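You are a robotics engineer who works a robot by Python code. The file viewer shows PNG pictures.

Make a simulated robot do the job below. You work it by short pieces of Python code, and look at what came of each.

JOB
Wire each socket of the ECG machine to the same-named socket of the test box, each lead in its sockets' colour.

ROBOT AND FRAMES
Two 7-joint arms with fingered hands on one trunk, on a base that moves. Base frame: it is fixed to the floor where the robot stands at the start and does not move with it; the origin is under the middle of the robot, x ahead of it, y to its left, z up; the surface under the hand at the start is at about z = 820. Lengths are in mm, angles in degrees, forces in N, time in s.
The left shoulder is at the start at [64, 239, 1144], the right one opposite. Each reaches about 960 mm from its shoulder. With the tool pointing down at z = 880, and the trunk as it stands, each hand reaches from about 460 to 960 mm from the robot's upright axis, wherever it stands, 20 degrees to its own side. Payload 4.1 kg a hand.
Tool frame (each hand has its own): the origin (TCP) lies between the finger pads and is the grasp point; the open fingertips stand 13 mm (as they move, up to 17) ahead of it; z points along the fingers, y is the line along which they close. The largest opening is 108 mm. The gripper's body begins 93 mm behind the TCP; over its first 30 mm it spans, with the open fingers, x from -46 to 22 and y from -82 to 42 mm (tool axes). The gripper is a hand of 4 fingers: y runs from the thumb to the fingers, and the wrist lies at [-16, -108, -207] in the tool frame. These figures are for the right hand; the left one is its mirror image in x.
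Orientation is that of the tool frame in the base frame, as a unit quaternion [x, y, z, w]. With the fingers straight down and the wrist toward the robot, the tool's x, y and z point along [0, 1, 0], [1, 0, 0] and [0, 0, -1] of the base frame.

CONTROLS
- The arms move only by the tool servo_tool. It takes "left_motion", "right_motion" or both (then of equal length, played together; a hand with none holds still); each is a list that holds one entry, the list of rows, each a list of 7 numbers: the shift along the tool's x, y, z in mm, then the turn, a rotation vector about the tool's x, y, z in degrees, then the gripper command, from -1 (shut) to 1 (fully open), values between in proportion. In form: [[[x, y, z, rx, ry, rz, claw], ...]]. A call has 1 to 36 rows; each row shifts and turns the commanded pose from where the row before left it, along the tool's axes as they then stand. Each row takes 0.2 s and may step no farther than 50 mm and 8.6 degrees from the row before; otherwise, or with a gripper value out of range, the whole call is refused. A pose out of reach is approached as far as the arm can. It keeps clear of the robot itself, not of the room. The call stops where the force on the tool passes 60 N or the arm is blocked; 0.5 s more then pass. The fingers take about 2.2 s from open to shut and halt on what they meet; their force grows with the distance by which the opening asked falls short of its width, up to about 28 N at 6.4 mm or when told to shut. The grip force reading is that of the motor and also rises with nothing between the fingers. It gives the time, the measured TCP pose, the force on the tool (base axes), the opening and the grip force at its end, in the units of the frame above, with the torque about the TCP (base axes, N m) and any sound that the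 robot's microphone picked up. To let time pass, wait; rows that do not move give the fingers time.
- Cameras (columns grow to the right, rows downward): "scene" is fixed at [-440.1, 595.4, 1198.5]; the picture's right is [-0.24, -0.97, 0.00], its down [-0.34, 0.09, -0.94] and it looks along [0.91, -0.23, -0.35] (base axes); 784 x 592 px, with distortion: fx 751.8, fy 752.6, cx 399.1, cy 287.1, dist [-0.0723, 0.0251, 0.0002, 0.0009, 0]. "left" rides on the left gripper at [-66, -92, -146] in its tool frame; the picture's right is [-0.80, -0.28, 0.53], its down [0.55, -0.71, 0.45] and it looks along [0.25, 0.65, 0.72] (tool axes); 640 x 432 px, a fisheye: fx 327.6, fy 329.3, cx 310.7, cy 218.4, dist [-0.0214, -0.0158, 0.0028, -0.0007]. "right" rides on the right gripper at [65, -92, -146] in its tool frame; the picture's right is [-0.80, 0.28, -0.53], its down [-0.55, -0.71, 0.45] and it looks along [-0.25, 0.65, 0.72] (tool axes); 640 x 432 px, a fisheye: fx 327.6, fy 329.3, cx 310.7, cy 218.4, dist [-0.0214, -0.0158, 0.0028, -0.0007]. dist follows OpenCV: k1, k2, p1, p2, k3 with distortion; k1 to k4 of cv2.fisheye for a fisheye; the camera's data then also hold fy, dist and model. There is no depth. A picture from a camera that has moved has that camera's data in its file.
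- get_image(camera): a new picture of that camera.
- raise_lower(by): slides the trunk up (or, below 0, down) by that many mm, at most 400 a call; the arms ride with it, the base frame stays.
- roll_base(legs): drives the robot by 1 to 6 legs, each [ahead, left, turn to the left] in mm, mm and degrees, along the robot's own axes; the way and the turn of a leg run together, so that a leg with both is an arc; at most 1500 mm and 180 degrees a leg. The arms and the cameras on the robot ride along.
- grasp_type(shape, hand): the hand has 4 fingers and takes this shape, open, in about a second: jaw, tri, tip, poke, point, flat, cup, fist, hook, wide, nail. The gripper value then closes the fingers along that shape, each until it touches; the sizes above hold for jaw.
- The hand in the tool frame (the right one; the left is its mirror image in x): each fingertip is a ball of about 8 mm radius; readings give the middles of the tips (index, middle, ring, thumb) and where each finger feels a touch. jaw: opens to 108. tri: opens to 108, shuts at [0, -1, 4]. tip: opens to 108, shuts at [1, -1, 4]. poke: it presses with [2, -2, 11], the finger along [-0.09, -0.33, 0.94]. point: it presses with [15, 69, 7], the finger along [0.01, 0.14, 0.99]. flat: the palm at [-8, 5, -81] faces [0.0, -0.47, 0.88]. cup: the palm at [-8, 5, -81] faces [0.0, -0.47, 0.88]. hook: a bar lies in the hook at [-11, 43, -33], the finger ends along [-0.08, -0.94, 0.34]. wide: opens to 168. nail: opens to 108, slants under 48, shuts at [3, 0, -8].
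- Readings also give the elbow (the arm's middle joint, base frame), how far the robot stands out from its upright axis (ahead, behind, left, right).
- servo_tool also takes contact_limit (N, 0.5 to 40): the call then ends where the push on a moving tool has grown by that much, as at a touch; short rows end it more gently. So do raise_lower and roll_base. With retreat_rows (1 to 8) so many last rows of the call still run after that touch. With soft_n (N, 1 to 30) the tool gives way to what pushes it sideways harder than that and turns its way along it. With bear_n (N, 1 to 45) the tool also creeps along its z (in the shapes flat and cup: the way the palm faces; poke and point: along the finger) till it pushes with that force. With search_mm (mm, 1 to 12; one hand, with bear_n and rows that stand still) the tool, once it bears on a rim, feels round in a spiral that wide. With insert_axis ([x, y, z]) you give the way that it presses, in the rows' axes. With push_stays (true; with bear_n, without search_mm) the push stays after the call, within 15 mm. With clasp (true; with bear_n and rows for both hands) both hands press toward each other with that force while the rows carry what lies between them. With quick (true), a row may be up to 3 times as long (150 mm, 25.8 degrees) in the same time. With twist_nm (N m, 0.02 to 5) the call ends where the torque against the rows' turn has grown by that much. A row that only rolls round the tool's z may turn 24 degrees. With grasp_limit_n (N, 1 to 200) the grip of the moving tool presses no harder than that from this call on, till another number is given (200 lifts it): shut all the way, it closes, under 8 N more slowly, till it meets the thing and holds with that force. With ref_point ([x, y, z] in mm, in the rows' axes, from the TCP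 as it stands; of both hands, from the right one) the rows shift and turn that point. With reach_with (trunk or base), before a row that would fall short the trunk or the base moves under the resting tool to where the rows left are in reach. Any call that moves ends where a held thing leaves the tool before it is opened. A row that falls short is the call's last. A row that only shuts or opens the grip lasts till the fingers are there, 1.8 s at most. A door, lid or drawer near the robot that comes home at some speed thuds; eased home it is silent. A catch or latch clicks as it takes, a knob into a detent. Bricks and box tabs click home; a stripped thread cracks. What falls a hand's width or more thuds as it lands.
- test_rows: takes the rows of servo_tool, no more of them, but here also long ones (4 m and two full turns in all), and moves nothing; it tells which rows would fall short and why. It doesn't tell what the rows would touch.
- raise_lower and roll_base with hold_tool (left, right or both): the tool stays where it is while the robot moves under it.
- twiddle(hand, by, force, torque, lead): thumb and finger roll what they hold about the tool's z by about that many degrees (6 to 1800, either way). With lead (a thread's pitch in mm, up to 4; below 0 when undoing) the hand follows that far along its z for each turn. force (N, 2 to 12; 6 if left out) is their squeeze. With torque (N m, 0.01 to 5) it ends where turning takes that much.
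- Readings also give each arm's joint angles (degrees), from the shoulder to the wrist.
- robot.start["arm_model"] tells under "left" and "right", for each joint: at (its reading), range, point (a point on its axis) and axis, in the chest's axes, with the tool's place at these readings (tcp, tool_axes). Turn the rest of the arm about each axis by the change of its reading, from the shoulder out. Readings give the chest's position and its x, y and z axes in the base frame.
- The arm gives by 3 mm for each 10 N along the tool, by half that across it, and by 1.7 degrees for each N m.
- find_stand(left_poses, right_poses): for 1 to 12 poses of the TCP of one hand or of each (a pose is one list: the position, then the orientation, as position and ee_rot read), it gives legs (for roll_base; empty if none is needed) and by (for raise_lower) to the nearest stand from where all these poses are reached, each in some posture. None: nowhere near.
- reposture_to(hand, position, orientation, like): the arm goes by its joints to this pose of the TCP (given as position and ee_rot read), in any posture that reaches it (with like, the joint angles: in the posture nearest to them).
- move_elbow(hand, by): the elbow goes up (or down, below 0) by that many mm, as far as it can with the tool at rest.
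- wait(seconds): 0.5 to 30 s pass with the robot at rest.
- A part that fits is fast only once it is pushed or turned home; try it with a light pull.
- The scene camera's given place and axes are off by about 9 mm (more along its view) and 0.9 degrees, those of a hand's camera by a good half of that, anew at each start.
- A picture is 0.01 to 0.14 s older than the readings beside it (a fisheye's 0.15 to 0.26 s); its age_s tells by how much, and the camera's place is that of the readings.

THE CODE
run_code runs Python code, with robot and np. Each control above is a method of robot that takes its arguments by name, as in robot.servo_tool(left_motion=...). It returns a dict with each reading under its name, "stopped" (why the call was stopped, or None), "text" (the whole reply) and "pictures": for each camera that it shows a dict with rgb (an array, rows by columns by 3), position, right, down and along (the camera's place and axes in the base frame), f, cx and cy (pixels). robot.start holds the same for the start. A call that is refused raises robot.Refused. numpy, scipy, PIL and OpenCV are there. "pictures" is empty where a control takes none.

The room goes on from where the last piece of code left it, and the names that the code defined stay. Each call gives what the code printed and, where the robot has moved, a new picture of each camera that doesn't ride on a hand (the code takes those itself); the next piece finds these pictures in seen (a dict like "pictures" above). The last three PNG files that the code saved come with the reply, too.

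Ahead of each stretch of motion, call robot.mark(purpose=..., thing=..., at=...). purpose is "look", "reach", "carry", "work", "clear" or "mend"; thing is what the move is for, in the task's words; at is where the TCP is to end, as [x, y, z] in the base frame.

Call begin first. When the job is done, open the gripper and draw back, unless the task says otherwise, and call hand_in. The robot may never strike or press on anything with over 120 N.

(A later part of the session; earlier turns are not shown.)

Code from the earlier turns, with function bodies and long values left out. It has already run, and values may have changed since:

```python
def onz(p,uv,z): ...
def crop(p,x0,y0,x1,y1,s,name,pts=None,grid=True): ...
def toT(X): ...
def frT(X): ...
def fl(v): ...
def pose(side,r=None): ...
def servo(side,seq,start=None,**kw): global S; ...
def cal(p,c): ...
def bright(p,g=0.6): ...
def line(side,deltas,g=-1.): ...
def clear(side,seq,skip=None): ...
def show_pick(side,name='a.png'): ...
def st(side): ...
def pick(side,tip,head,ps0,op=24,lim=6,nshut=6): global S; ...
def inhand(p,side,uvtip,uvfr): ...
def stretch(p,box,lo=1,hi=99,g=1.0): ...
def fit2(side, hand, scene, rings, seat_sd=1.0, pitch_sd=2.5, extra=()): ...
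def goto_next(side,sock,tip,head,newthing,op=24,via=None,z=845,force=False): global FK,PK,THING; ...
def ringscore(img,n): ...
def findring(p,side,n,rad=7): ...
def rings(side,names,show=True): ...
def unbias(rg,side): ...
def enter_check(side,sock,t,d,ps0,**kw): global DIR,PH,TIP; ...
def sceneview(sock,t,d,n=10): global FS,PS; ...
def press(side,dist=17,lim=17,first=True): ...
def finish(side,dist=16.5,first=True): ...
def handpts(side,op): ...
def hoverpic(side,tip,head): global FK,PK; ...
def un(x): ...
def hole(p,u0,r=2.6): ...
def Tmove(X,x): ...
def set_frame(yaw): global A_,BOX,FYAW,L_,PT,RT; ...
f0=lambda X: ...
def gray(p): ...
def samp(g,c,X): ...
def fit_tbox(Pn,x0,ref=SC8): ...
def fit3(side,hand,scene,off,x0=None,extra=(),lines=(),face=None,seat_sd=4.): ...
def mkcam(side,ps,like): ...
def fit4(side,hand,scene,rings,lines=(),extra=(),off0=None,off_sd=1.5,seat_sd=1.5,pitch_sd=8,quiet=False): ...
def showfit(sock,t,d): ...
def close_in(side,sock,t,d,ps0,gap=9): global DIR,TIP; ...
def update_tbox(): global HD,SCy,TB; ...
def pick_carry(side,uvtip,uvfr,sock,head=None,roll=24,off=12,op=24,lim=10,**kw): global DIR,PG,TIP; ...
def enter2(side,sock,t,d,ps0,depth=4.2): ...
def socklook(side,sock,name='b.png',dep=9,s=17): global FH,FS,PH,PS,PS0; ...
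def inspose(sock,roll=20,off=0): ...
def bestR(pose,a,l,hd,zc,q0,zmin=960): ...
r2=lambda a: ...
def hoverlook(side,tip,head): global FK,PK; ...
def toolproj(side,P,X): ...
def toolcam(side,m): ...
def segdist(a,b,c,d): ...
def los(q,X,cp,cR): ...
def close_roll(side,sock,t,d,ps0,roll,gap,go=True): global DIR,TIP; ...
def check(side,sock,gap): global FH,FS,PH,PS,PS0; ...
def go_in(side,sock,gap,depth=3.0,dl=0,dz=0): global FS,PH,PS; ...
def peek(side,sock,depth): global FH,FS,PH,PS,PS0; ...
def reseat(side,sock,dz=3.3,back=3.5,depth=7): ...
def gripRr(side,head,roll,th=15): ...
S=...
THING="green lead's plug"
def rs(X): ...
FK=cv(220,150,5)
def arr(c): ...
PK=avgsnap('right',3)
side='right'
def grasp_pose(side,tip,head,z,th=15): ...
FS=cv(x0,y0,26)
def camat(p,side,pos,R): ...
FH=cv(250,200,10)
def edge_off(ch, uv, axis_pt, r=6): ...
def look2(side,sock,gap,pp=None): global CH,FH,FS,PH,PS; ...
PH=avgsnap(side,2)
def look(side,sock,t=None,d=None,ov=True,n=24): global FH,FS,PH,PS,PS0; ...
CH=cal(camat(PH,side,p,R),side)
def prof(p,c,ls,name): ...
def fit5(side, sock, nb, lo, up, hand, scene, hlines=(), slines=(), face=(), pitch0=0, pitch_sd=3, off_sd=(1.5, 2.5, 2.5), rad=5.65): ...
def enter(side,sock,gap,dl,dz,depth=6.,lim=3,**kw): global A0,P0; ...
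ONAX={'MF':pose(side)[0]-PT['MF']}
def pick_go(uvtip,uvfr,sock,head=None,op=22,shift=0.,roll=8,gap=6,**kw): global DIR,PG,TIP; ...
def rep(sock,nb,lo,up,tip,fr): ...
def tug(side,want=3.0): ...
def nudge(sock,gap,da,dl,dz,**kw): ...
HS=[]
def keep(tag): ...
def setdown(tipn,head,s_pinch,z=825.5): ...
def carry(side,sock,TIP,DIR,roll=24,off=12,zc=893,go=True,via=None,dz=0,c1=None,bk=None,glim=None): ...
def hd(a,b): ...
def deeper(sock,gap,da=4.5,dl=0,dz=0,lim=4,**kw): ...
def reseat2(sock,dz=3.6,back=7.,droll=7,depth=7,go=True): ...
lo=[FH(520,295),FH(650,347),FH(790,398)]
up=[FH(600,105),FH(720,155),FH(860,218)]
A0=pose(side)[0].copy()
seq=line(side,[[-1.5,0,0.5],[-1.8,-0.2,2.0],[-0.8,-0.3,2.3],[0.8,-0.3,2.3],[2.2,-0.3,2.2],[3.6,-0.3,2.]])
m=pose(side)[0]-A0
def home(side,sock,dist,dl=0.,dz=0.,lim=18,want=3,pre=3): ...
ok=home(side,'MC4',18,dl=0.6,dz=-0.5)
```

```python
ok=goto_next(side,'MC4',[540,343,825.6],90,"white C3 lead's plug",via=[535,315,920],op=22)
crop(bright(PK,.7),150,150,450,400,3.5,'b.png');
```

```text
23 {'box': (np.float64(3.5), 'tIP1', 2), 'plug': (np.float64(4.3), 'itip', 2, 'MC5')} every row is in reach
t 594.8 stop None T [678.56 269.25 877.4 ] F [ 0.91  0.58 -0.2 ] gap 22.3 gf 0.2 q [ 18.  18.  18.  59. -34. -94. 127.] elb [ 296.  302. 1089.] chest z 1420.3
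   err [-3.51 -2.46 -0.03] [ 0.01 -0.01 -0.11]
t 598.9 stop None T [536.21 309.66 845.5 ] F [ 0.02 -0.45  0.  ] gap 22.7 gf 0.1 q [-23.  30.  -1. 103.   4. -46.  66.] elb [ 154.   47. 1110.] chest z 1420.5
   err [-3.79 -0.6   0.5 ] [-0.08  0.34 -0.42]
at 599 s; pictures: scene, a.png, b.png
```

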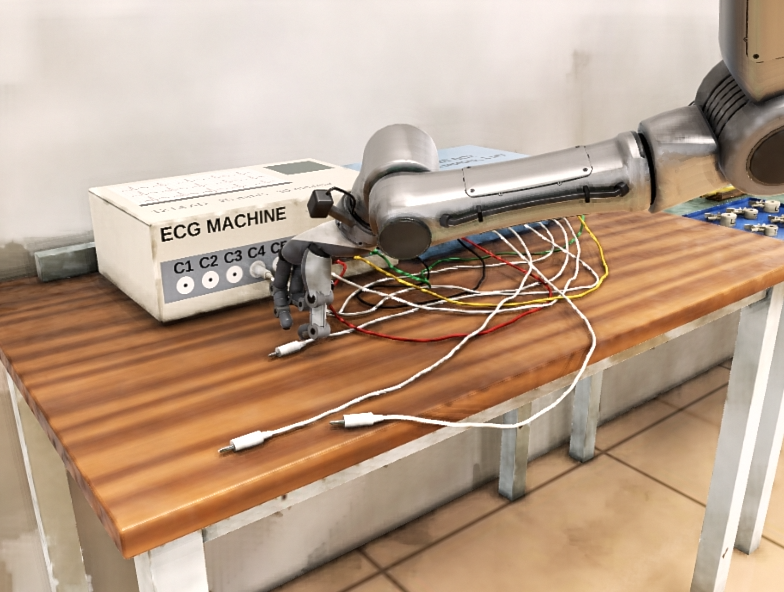

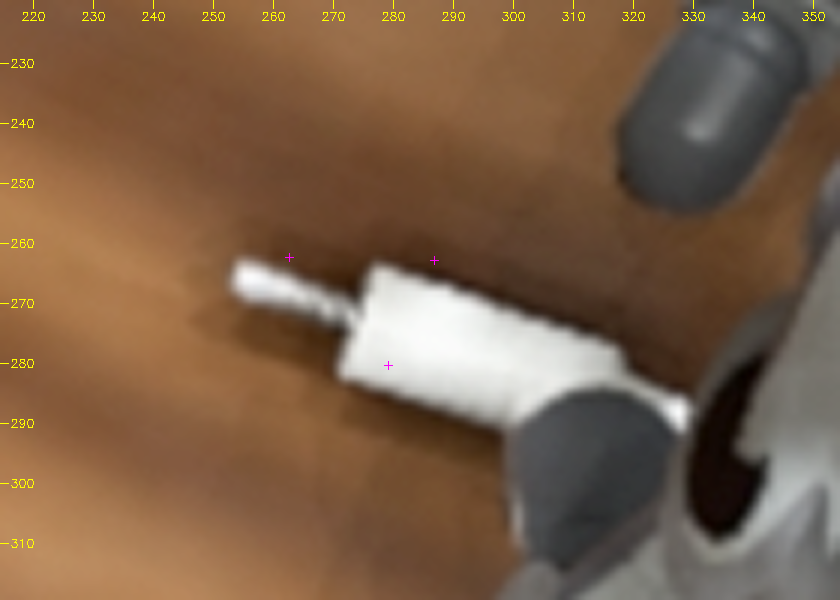

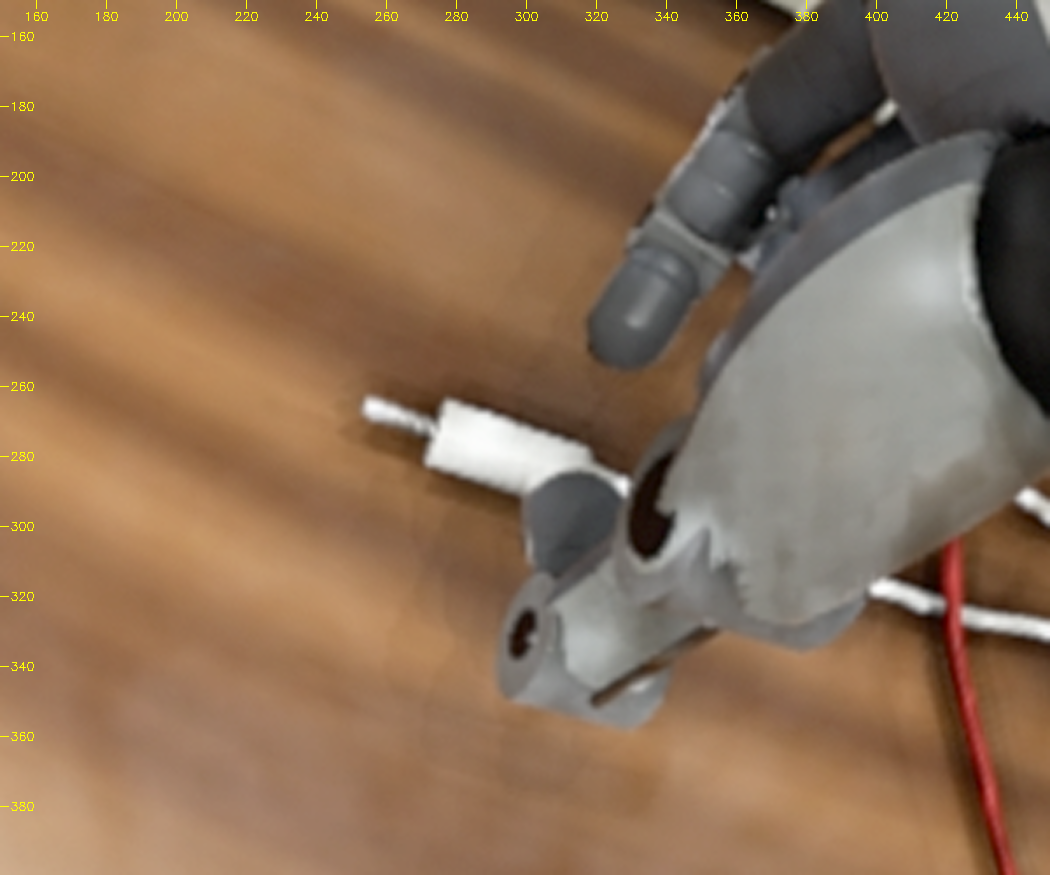

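```python
hs=[hd((375,263),(615,347)),hd((338,378),(505,430)),hd((232,275),(356,321))];print(hs)
BACK=34.
pick_go(FK(232,275),FK(356,321),'MC3',head=np.average(hs,weights=[2,2,1]),op=22,shift=-0.8,via=[610,345,885],c1=[560,365,895],glim=10,dz=0.5);keep('C3 check')
```

```text
[np.float64(95.27870554608795), np.float64(97.1903739618456), np.float64(94.67512419761971)]
[535.25 347.54 825.6 ] [536.36 333.92 825.6 ] 94.67512419761971
t 600.1 stop None T [541.75 313.57 820.9 ] F [ 0.18 -0.08  0.3 ] gap 22.7 gf 0.1 q [-22.  33.  -4.  98.   7. -39.  62.] elb [ 172.   49. 1114.] chest z 1420.7
   err [ 4.22 -1.33 -0.6 ] [-0.28  0.05 -0.15]
t 602.4 stop None T [539.12 313.3  820.  ] F [ 0.96 -0.31  2.6 ] gap 8.5 gf 5.9 q [-22.  33.  -4.  97.   7. -38.  62.] elb [ 172.   49. 1113.] chest z 1420.8
   tips [3.5, 11.3, -6.9] [1.6, -10.7, -8.3] touch [[1.4, 6.4, -5.2], None, None, [0.8, -5.7, -7.9]] []
26 {'box': (np.float64(27.6), 'tIP1', 25), 'plug': (np.float64(8.7), 'iDIP', 25, 'MC4')} every row is in reach
t 608.1 stop None T [662.12 303.75 864.2 ] F [ 0.55 -0.24 -0.1 ] gap 4.9 gf 4.2 q [ 19.  16.  17.  58. -35. -95. 129.] elb [ 286.  320. 1082.] chest z 1419.4
   err [ 0.46  1.23 -1.24] [0.4  0.06 0.39]
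   tips [3.1, 11.7, -6.9] [1.8, -11.2, -8.5] touch [[1.9, 6.2, -6.7], None, None, [2.5, -4.6, -6.0]] []
at 608 s; pictures: scene, c.png, b.png, a.png
```

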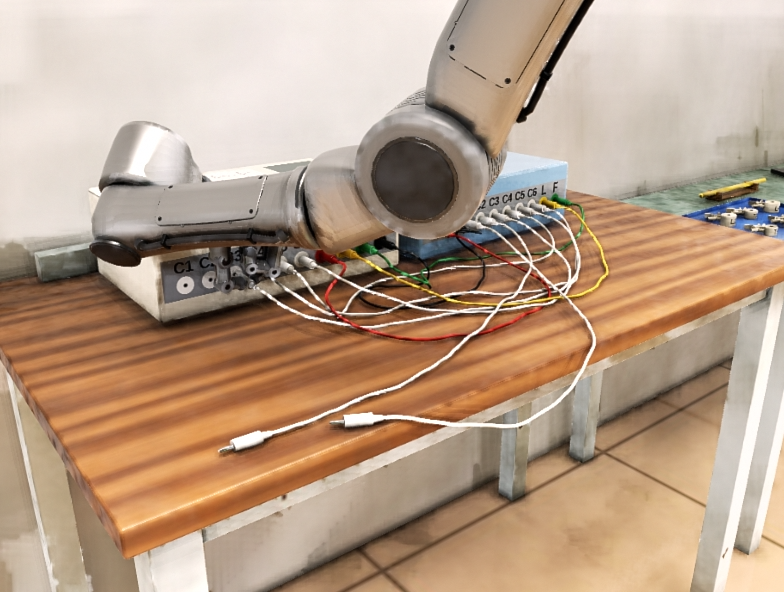

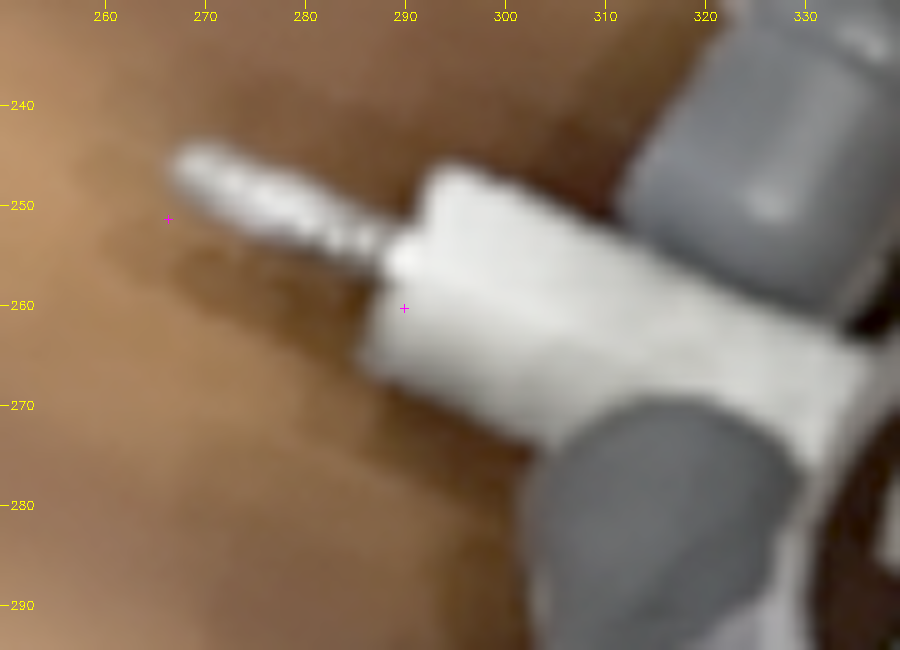

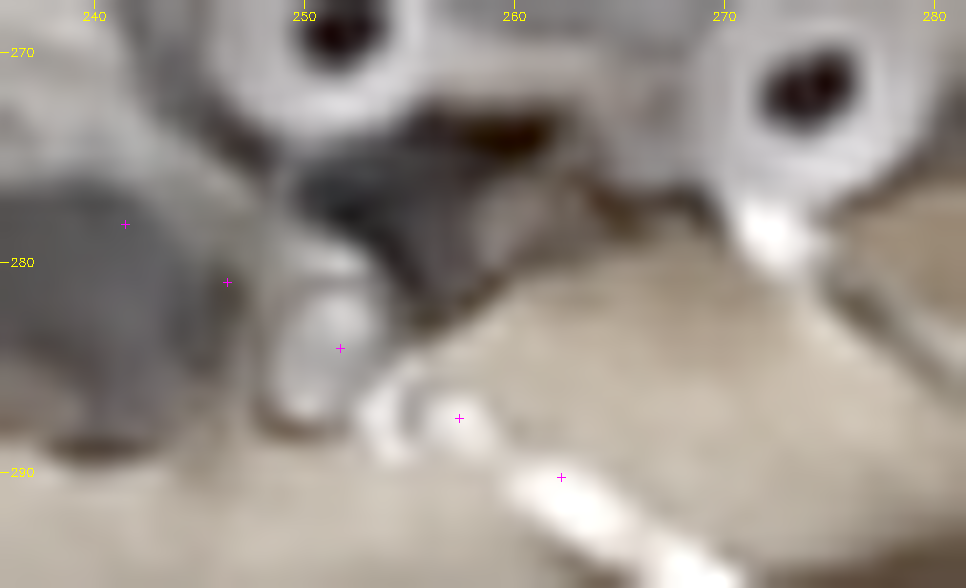

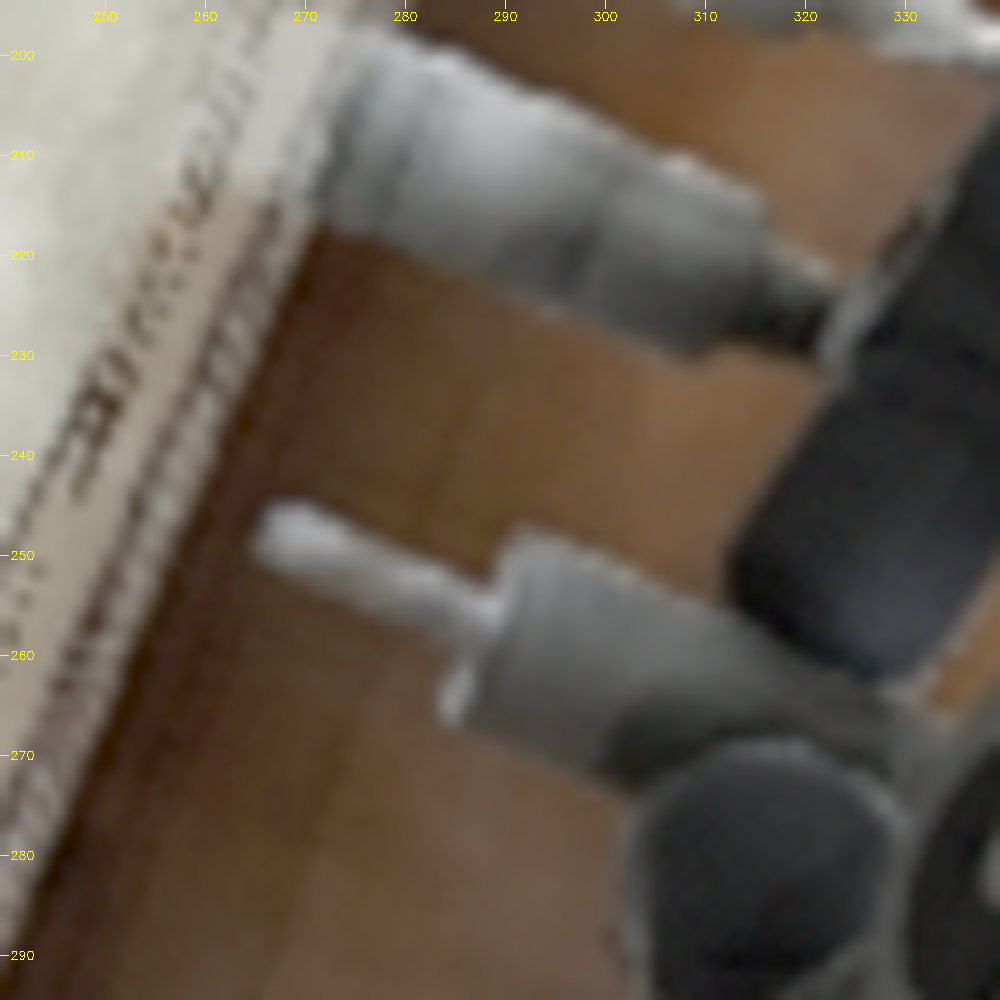

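```python
lo=[FH(350,240),FH(500,295),FH(660,352)];up=[FH(420,42),FH(570,108),FH(730,182)]
rep('MC3','MC4',lo,up,FH(253,528),FH(488,622))
t,d=fit5(side,'MC3','MC4',lo,up,[(0,FH(253,528),.6),(14.7,FH(488,622),.5)],[(42.5,FS(318,350),.8)],face=[FH(320,130)],pitch0=0,pitch_sd=2)
```

```text
nb [ 6.75  6.33  5.81 -6.43 -6.23 -5.81] centre 0.07 pin tip -0.19 front -0.3 dir [ 0.    0.76 -0.65] A 696.1 682.0 px [264.85 247.35] [288.35 256.75] TCP-socket [-37.42   0.71  -4.07]
socket - tip [5.21 0.83 0.63] yaw,pitch [-1.98 -0.57] cam off [-2.04  0.88  0.88] sd [0.53 1.64 1.65 2.26 1.93] 
res [-0.5 -0.8  0.2  0.9  0.3 -0.   0.1  0.5 -1.4  0.4  0.4  0.7 -0.5 -0.3] 
in tool (reading) [31.97  0.43  5.38] [ 0.96 -0.02  0.28]
at 608 s; pictures: none, as the robot has not moved
```

```python
robot.mark(purpose="work",thing=THING+" into socket C3 of the ECG machine",at=fl(frT(PT['MC3']+ONAX['MF'])))
enter(side,'MC3',4.0,0.6,0.9,depth=6.5,lim=2.2,grasp_limit_n=13);keep('C3 enter')
def depthnow(sock,frpx):
    e=np.mean([toT(onz(CH,np.array([np.argmin(np.diff(PH['rgb'].astype(float).mean(2)[y,240:345]))+240.5,y]),952)[0])[0] for y in (283,287,291)])
    f=toT(onz(CH,np.array(frpx,float),868.3)[0])[0];print('edge',round(e,1),'front',round(f,1),'depth',round(f-(e-700.7)+14.7-699.54,1))
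```

```text
t 609.8 stop stopped in row 6 (right hand): the force on the tool changed by as much as was asked; the commanded pose now lies on the row's line, as far along as the tool got T [667.26 305.75 866.2 ] F [-1.35  0.16 -1.  ] gap 6.2 gf 7.2 q [ 20.  16.  17.  57. -35. -95. 129.] elb [ 292.  319. 1087.] chest z 1419.4
   err [-5.36  1.41  1.1 ] [-0.02 -0.11  0.  ]
   tips [3.2, 10.9, -8.1] [1.8, -11.2, -8.6] touch [[1.7, 5.2, -5.7], None, None, [1.4, -5.3, -6.7]] []
depth 1.137163728603582 moved [5.14 2.01 2.  ]
at 610 s; pictures: scene, b.png, a.png
```

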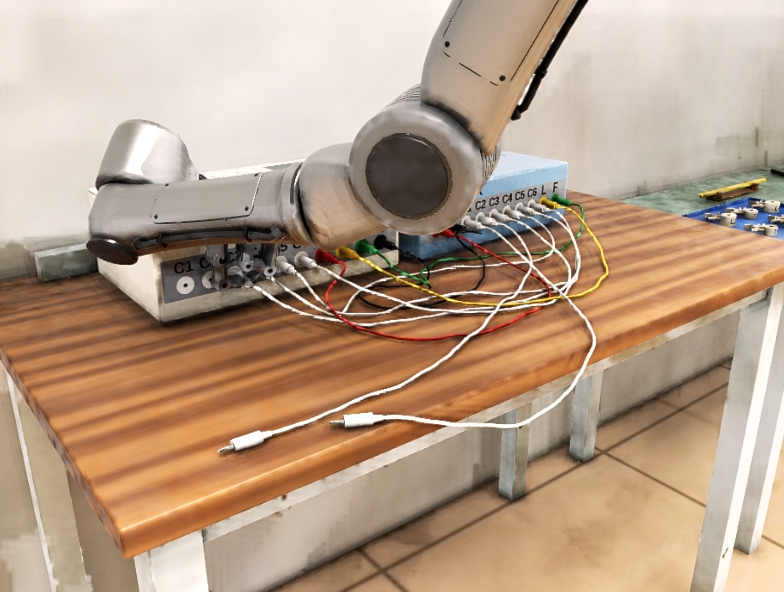

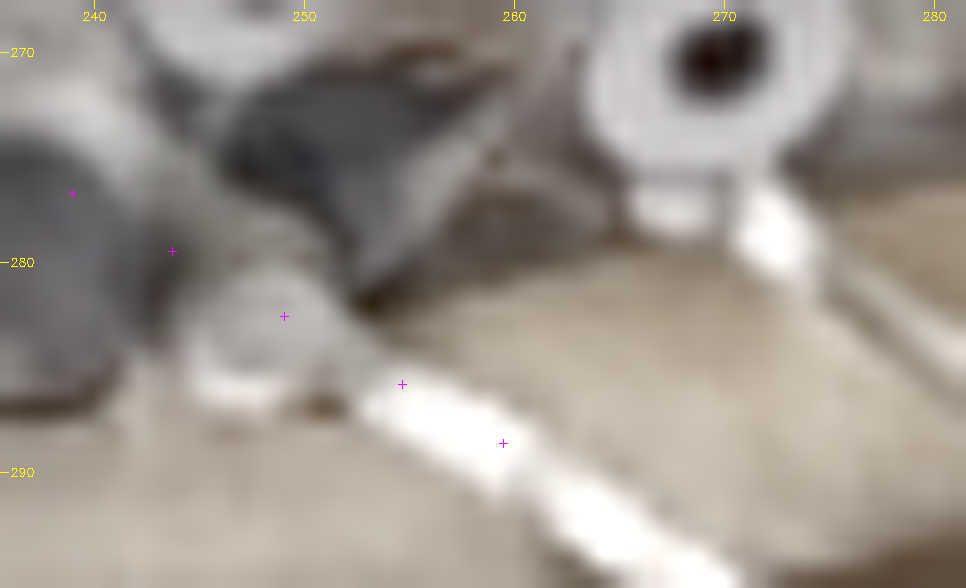

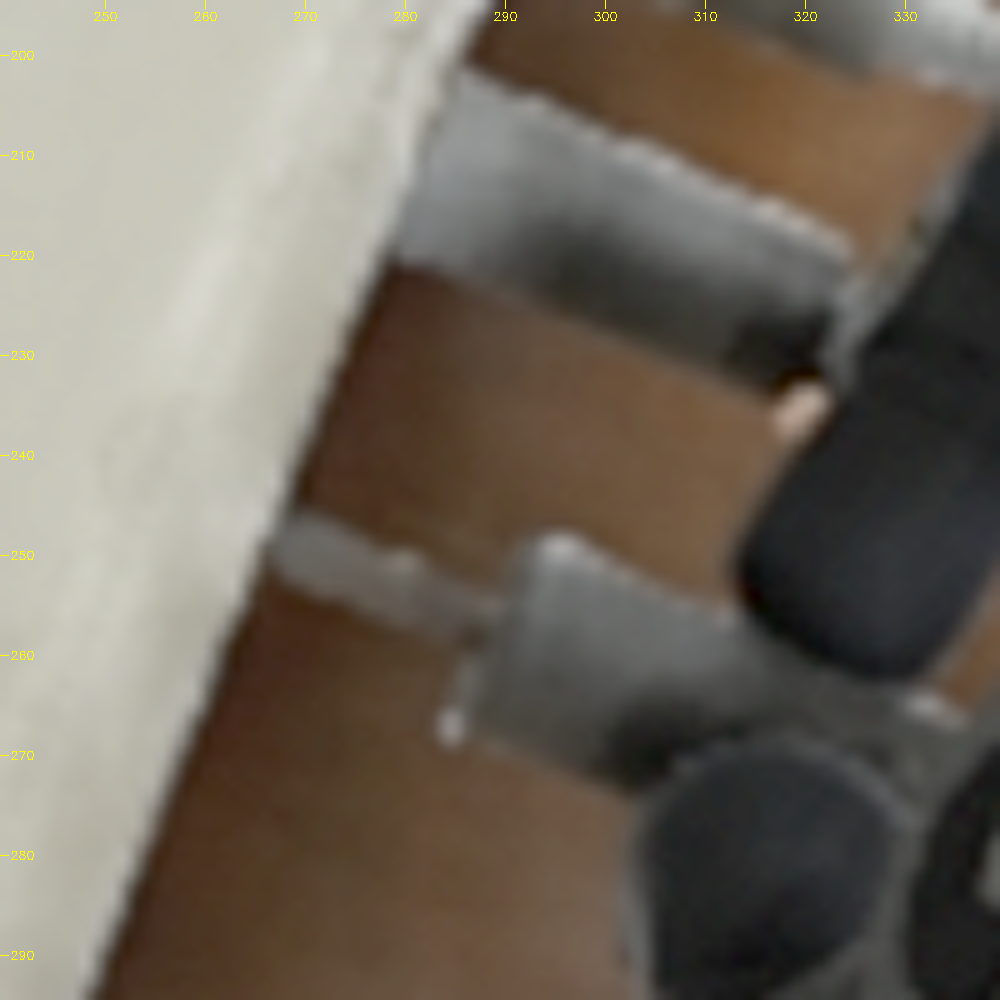

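```python
lo=[FH(420,272),FH(580,332),FH(740,392)];up=[FH(520,90),FH(660,152),FH(810,220)]
rep('MC3','MC4',lo,up,FH(275,540),FH(497,630));depthnow('MC3',FH(497,630))
t,d=fit5(side,'MC3','MC4',lo,up,[(1.,FH(275,540),1.),(14.7,FH(497,630),.5)],[(42.5,FS(258,322),.8)],pitch0=-1,pitch_sd=2)
```

```text
nb [ 6.84  6.49  6.16 -6.32 -6.09 -5.76] centre 0.22 pin tip 0.0 front -0.01 dir [ 0.    0.76 -0.65] A 699.9 686.3 px [267.05 248.55] [289.25 257.55] TCP-socket [-32.28   2.72  -2.07]
edge 699.9 front 686.3 depth 2.2
socket - tip [-1.28  1.04  0.55] yaw,pitch [-3.46 -0.96] cam off [-0.1  -0.55 -0.23] sd [1.46 1.83 1.73 2.61 1.96] 
res [ 0.1 -0.6 -0.1  0.5  0.1 -0.3  0.1 -0.1 -0.2 -0.1  0.6 -0.2  0. ] 
in tool (reading) [32.78  2.3   7.94] [0.96 0.01 0.29]
at 610 s; pictures: none, as the robot has not moved
```

```python
def peck(sock,dl,dz,fw=4.2):
    global A0
    A0=pose(side)[0].copy()
    seq=line(side,[[-1.5,dl*.3,dz*.3],[-1.8,dl*.9,dz*.9],[-0.8,dl,dz],[0.8,dl,dz],[fw*.6,dl,dz],[fw,dl,dz]])
    servo(side,seq,contact_limit=3.5);st(side);m=pose(side)[0]-A0;print(m,pose(side)[0]-PT[sock])
    look2(side,sock,-2.3-m[0]);keep(sock+' peck')
peck('MC3',-1.0,-1.1);depthnow('MC3',FH(497,630))
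```

```text
t 611.5 stop None T [671.54 303.33 862.1 ] F [-1.6  -0.17 -0.3 ] gap 5.8 gf 9.9 q [ 20.  16.  17.  56. -35. -94. 130.] elb [ 295.  321. 1088.] chest z 1419.4
   err [ 0.09 -1.42 -3.  ] [ 0.02  0.11 -0.  ]
   tips [3.2, 11.2, -6.8] [1.8, -11.2, -8.6] touch [[1.6, 5.6, -6.1], None, None, [1.9, -5.0, -6.2]] []
[ 4.29 -2.42 -4.1 ] [-27.99   0.3   -6.17]
edge 700.7 front 691.0 depth 6.1
at 612 s; pictures: scene, b.png, a.png
```

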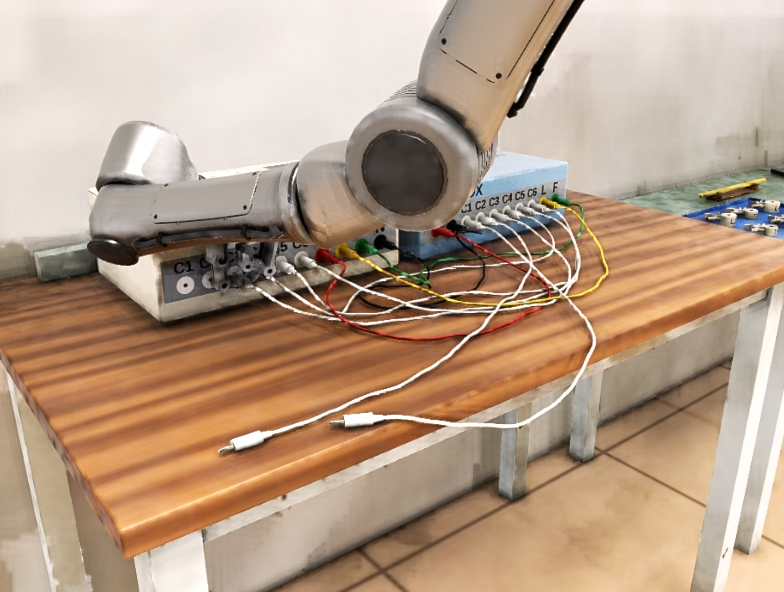

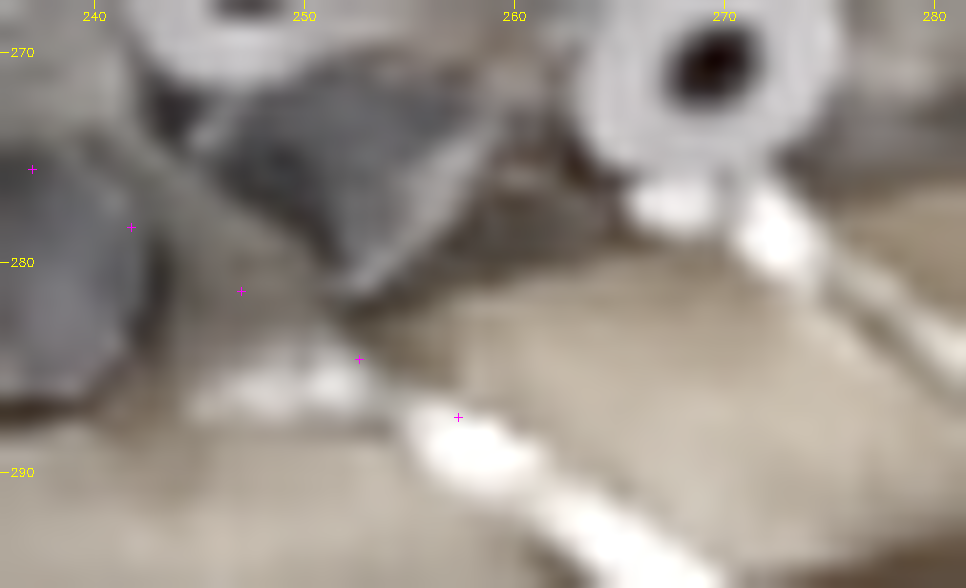

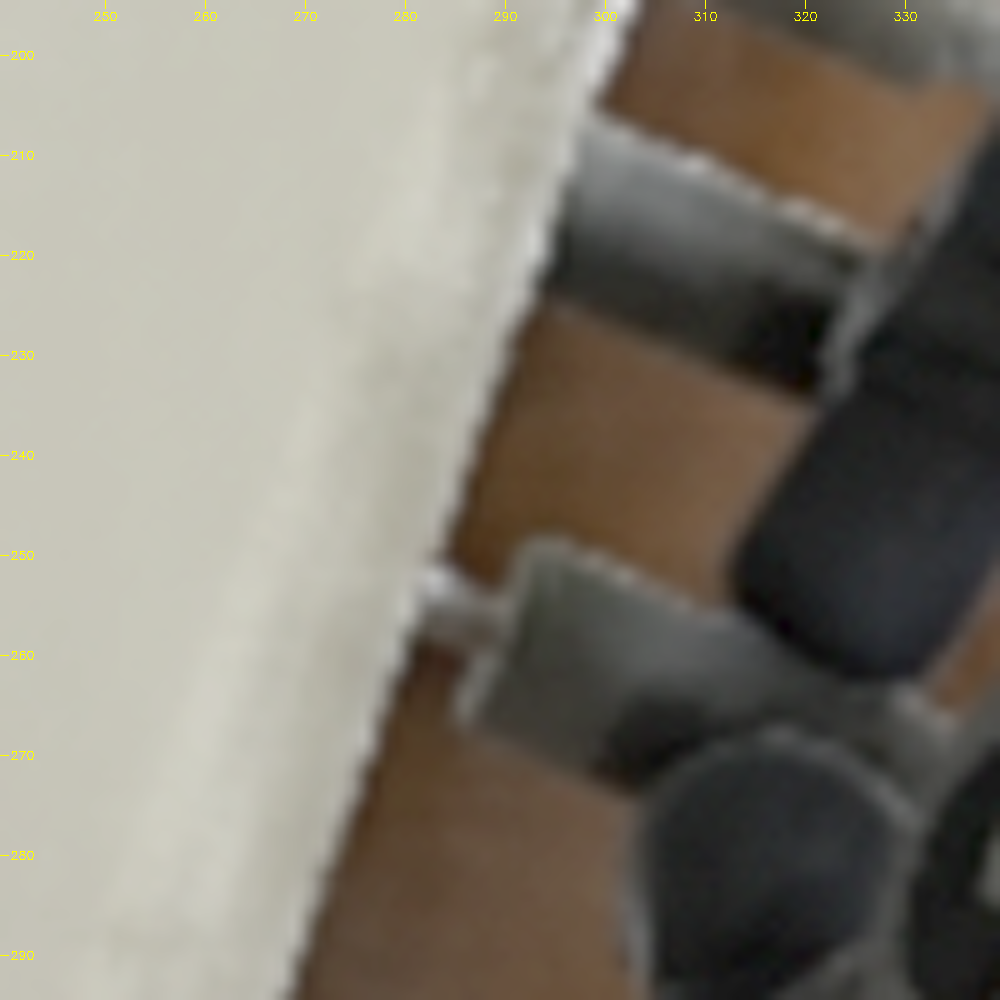

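```python
ok=home(side,'MC3',16.5,dl=0,dz=0.8,pre=2);print(ok)
```

```text
t 614.2 stop None T [683.6  303.18 865.6 ] F [-14.13  -0.36   1.1 ] gap 4.3 gf 20.4 q [ 22.  18.  17.  52. -34. -93. 130.] elb [ 308.  329. 1092.] chest z 1419.3
   err [-4.45 -0.15  2.7 ] [-0.1   0.01 -0.13]
   tips [2.3, 10.1, -7.4] [2.4, -9.9, -8.3] touch [[1.9, 6.5, -5.2], None, None, [2.4, -3.9, -3.0]] ['heard: snap']
t 615.5 stop None T [679.96 304.34 865.5 ] F [ 6.47 -0.43  2.8 ] gap 4.1 gf 19.8 q [ 21.  17.  17.  54. -34. -93. 130.] elb [ 305.  322. 1093.] chest z 1419.9
   err [ 6.74  1.16 -0.1 ] [ 0.1  -0.01  0.13]
   tips [2.9, 9.8, -8.2] [2.4, -9.9, -8.3] touch [[2.7, 6.3, -4.3], None, None, [0.9, -4.2, -4.5]] []
   mean [ 6.45 -0.55  1.38]
moved 3.6411740957914844
True
at 616 s; pictures: scene, a.png, b.png
```

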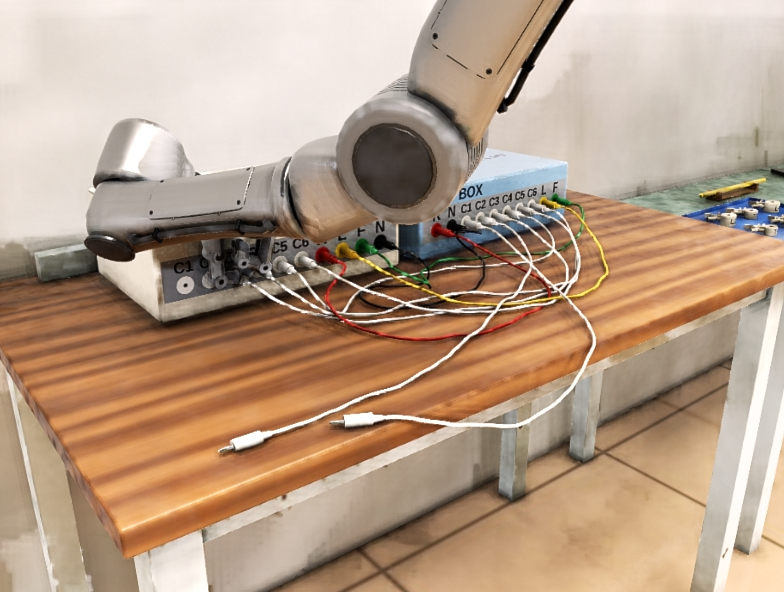

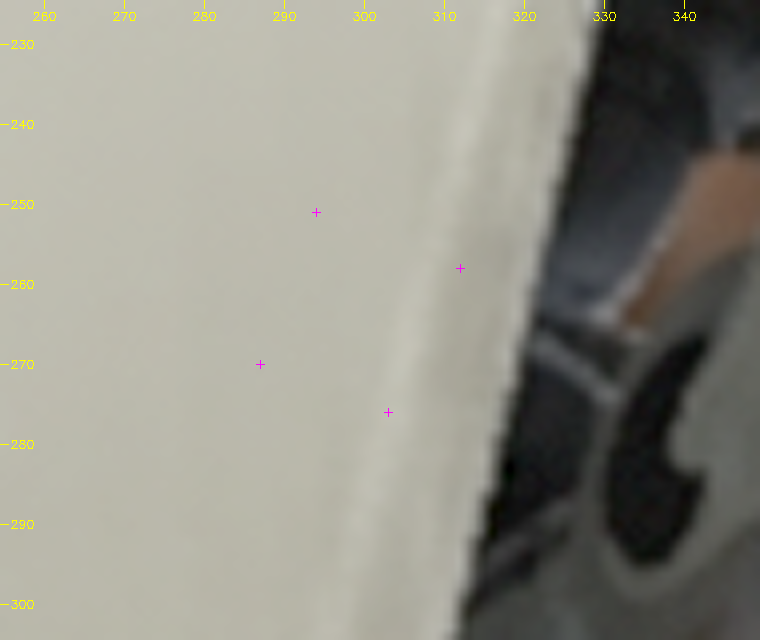

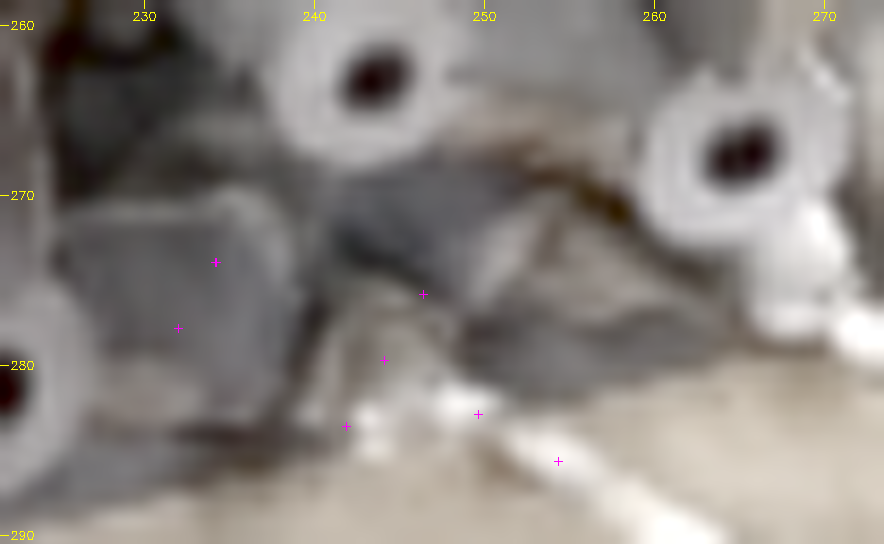

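```python
ok=goto_next(side,'MC3',[393,479,825.6],88,"white C2 lead's plug",via=[440,420,920],op=23)
```

```text
24 {'box': (np.float64(8.0), 'tIP1', 2), 'plug': (np.float64(4.9), 'itip', 2, 'MC4')} every row is in reach
t 617.0 stop None T [674.53 305.41 879.2 ] F [ 1.26 -0.12 -0.5 ] gap 22.4 gf 0.0 q [ 20.  16.  18.  58. -35. -96. 128.] elb [ 297.  325. 1090.] chest z 1419.7
   err [-2.96 -0.89  0.33] [-0.07  0.12 -0.13]
t 621.4 stop None T [388.85 445.29 843.7 ] F [-0.76  0.77 -0.6 ] gap 22.4 gf 0.0 q [-23.  16. -19. 111. -25. -60.  82.] elb [  79.  109. 1070.] chest z 1419.6
   err [-2.97  0.01 -1.3 ] [-0.25 -0.21 -0.32]
at 621 s; pictures: scene, a.png, b.png
```

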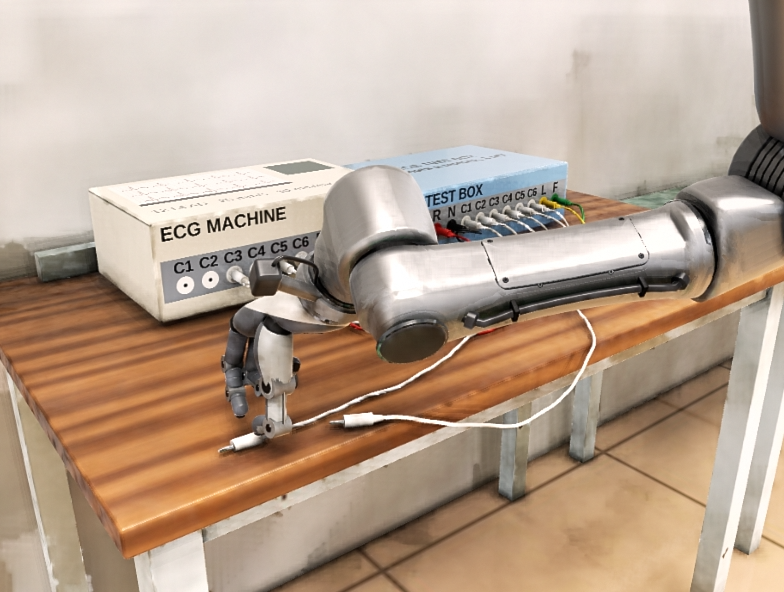

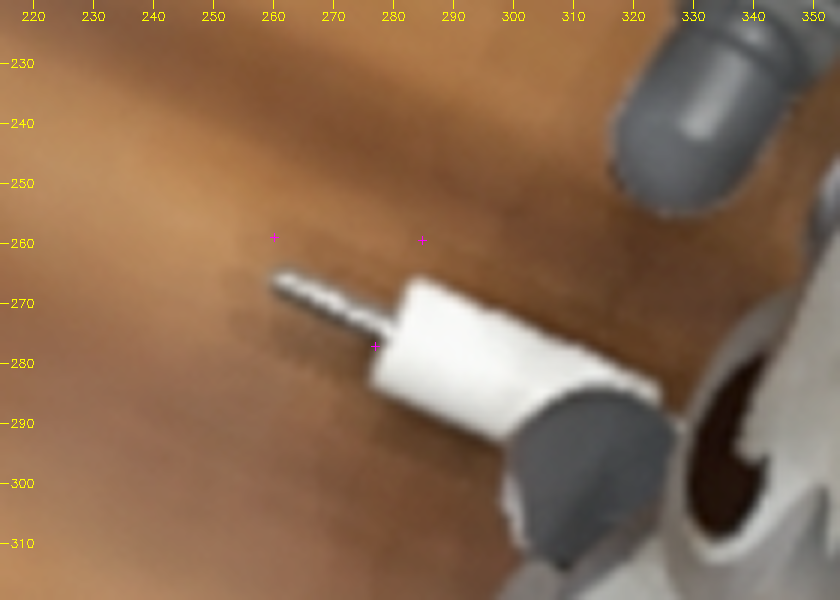

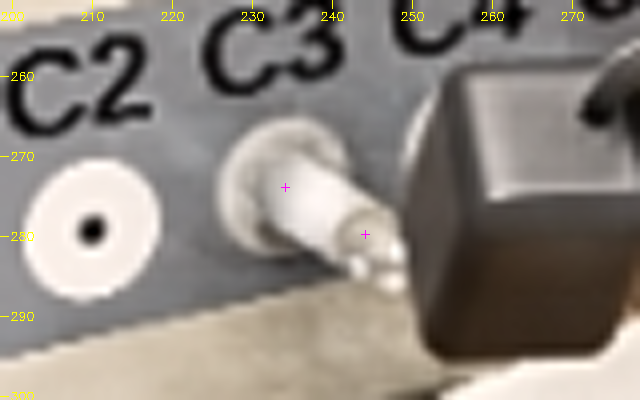

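```python
hs=[hd((415,278),(655,385)),hd((372,385),(495,441)),hd((270,278),(393,332))];print(hs)
BACK=33.5
pick_go(FK(270,278),FK(393,332),'MC2',head=np.average(hs,weights=[2,2,1]),op=23,shift=-0.8,via=[575,355,888],c1=[430,440,900],glim=10,dz=0.5);keep('C2 check')
```

```text
[np.float64(87.73947620859919), np.float64(87.14543408448314), np.float64(88.82601715263635)]
[388.28 477.8  825.6 ] [388.   464.16 825.6 ] 88.82601715263635
t 622.5 stop None T [388.56 446.62 823.  ] F [-0.64  0.28  0.7 ] gap 22.4 gf 0.1 q [-23.  15. -19. 107. -27. -55.  84.] elb [  75.  116. 1070.] chest z 1419.5
   err [2.09 0.95 1.5 ] [-0.02 -0.41  0.45]
t 625.1 stop None T [387.45 445.58 819.1 ] F [ 2.1  -1.68  2.7 ] gap 8.1 gf 5.9 q [-23.  15. -19. 106. -27. -55.  84.] elb [  75.  116. 1067.] chest z 1419.6
   tips [3.1, 12.0, -8.4] [2.6, -11.3, -8.6] touch [[0.9, 7.1, -4.9], None, None, [0.7, -5.2, -7.6]] []
26 {'box': (np.float64(27.6), 'tIP1', 25), 'plug': (np.float64(8.7), 'iDIP', 25, 'MC3')} every row is in reach
t 630.8 stop None T [662.12 338.14 865.5 ] F [-0.33 -0.51  0.2 ] gap 7.0 gf 4.7 q [ 21.  17.  11.  56. -31. -98. 134.] elb [ 298.  329. 1090.] chest z 1418.8
   err [0.46 1.61 0.06] [ 0.13  0.43 -0.38]
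   tips [1.5, 12.3, -7.3] [2.6, -11.3, -8.6] touch [[2.4, 7.3, -6.6], None, None, [0.6, -4.4, -6.0]] []
at 631 s; pictures: scene, c.png, b.png, a.png
```

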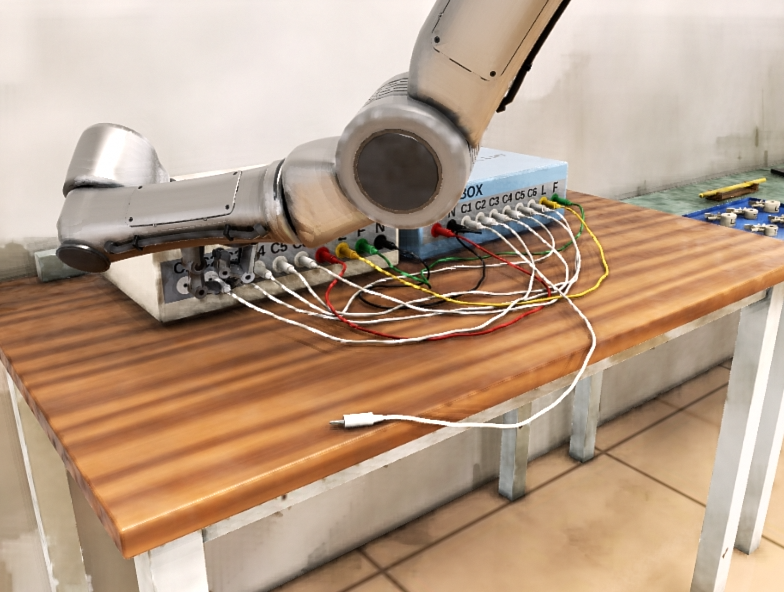

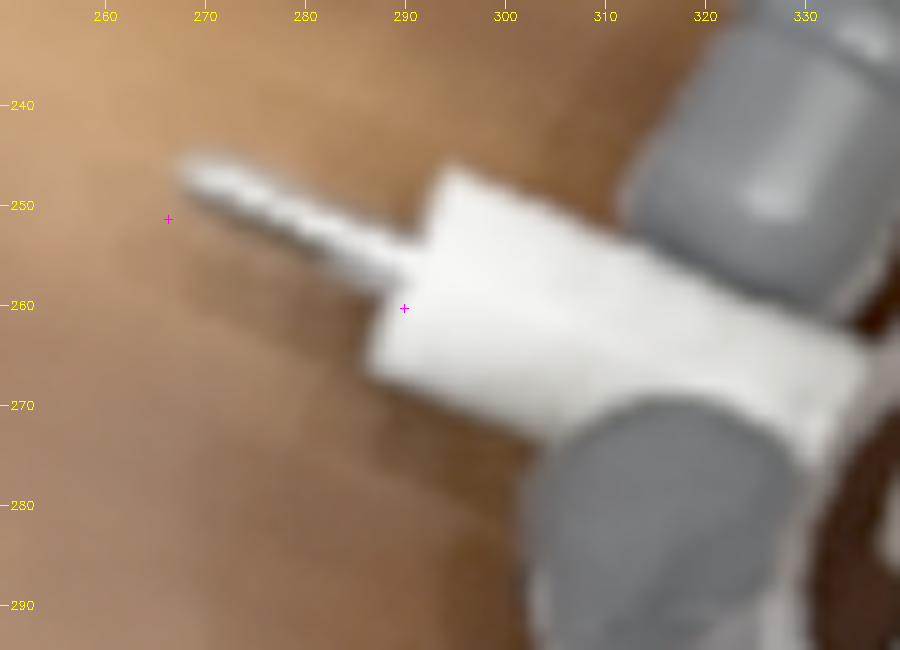

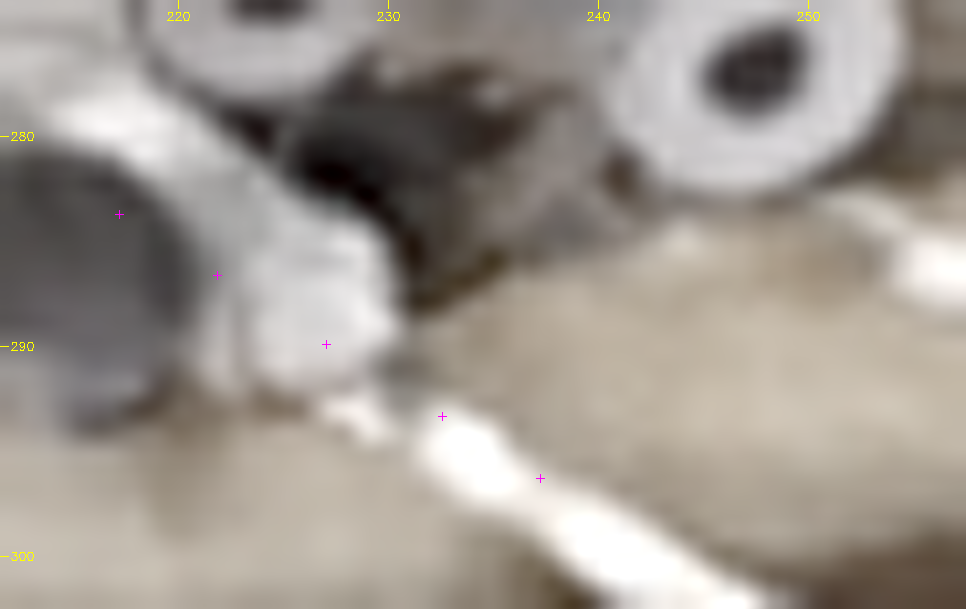

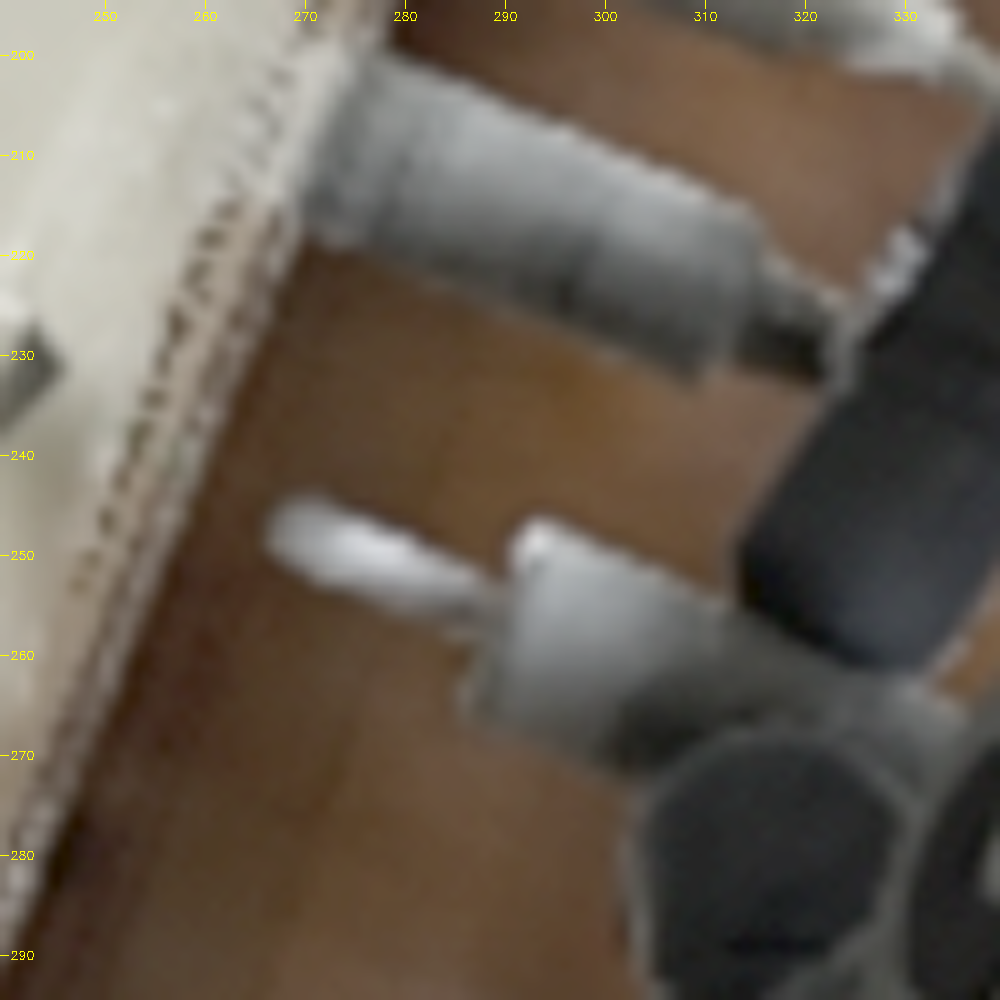

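```python
lo=[FH(350,252),FH(500,310),FH(660,372)];up=[FH(420,62),FH(570,125),FH(710,190)]
rep('MC2','MC3',lo,up,FH(266,527),FH(500,618))
t,d=fit5(side,'MC2','MC3',lo,up,[(0,FH(266,527),.6),(14.7,FH(500,618),.5)],[(42.5,FS(313,310),.8)],face=[FH(318,135)],pitch0=0,pitch_sd=2)
```

```text
nb [ 6.51  6.32  6.14 -6.25 -6.18 -5.76] centre 0.13 pin tip -1.33 front -1.48 dir [ 0.    0.76 -0.65] A 695.4 681.2 px [266.15 247.25] [289.55 256.35] TCP-socket [-37.42   1.1   -2.77]
socket - tip [ 5.44  0.76 -1.17] yaw,pitch [-1.47 -0.66] cam off [-1.68  0.85  0.97] sd [0.53 1.64 1.64 2.29 1.95] 
res [-0.7 -0.8  0.5  0.8  0.1  0.3 -0.1  0.4 -1.1  0.3  0.4  1.2 -0.8 -0.3] 
in tool (reading) [31.94  0.44  4.63] [ 0.96 -0.04  0.27]
at 631 s; pictures: none, as the robot has not moved
```

```python
robot.mark(purpose="work",thing=THING+" into socket C2 of the ECG machine",at=fl(frT(PT['MC2']+ONAX['MF'])))
enter(side,'MC2',4.5,0.7,-0.7,depth=6.5,lim=2.2,grasp_limit_n=13);keep('C2 enter');depthnow('MC2',FH(500,618))
```

```text
t 632.8 stop stopped in row 7 (right hand): the force on the tool changed by as much as was asked; the commanded pose now lies on the row's line, as far along as the tool got T [670.94 336.35 863.6 ] F [-1.33 -0.29 -0.4 ] gap 6.1 gf 7.7 q [ 22.  18.  11.  53. -30. -97. 134.] elb [ 311.  331. 1096.] chest z 1418.8
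   err [-2.18 -2.49 -1.2 ] [-0.04 -0.1   0.12]
   tips [3.2, 11.4, -7.6] [1.6, -10.0, -9.3] touch [[1.5, 6.6, -6.1], None, None, [1.9, -5.0, -6.7]] []
depth 4.322888439938197 moved [ 8.82 -1.79 -1.9 ]
edge 701.5 front 690.3 depth 4.7
at 633 s; pictures: scene, b.png, a.png
```

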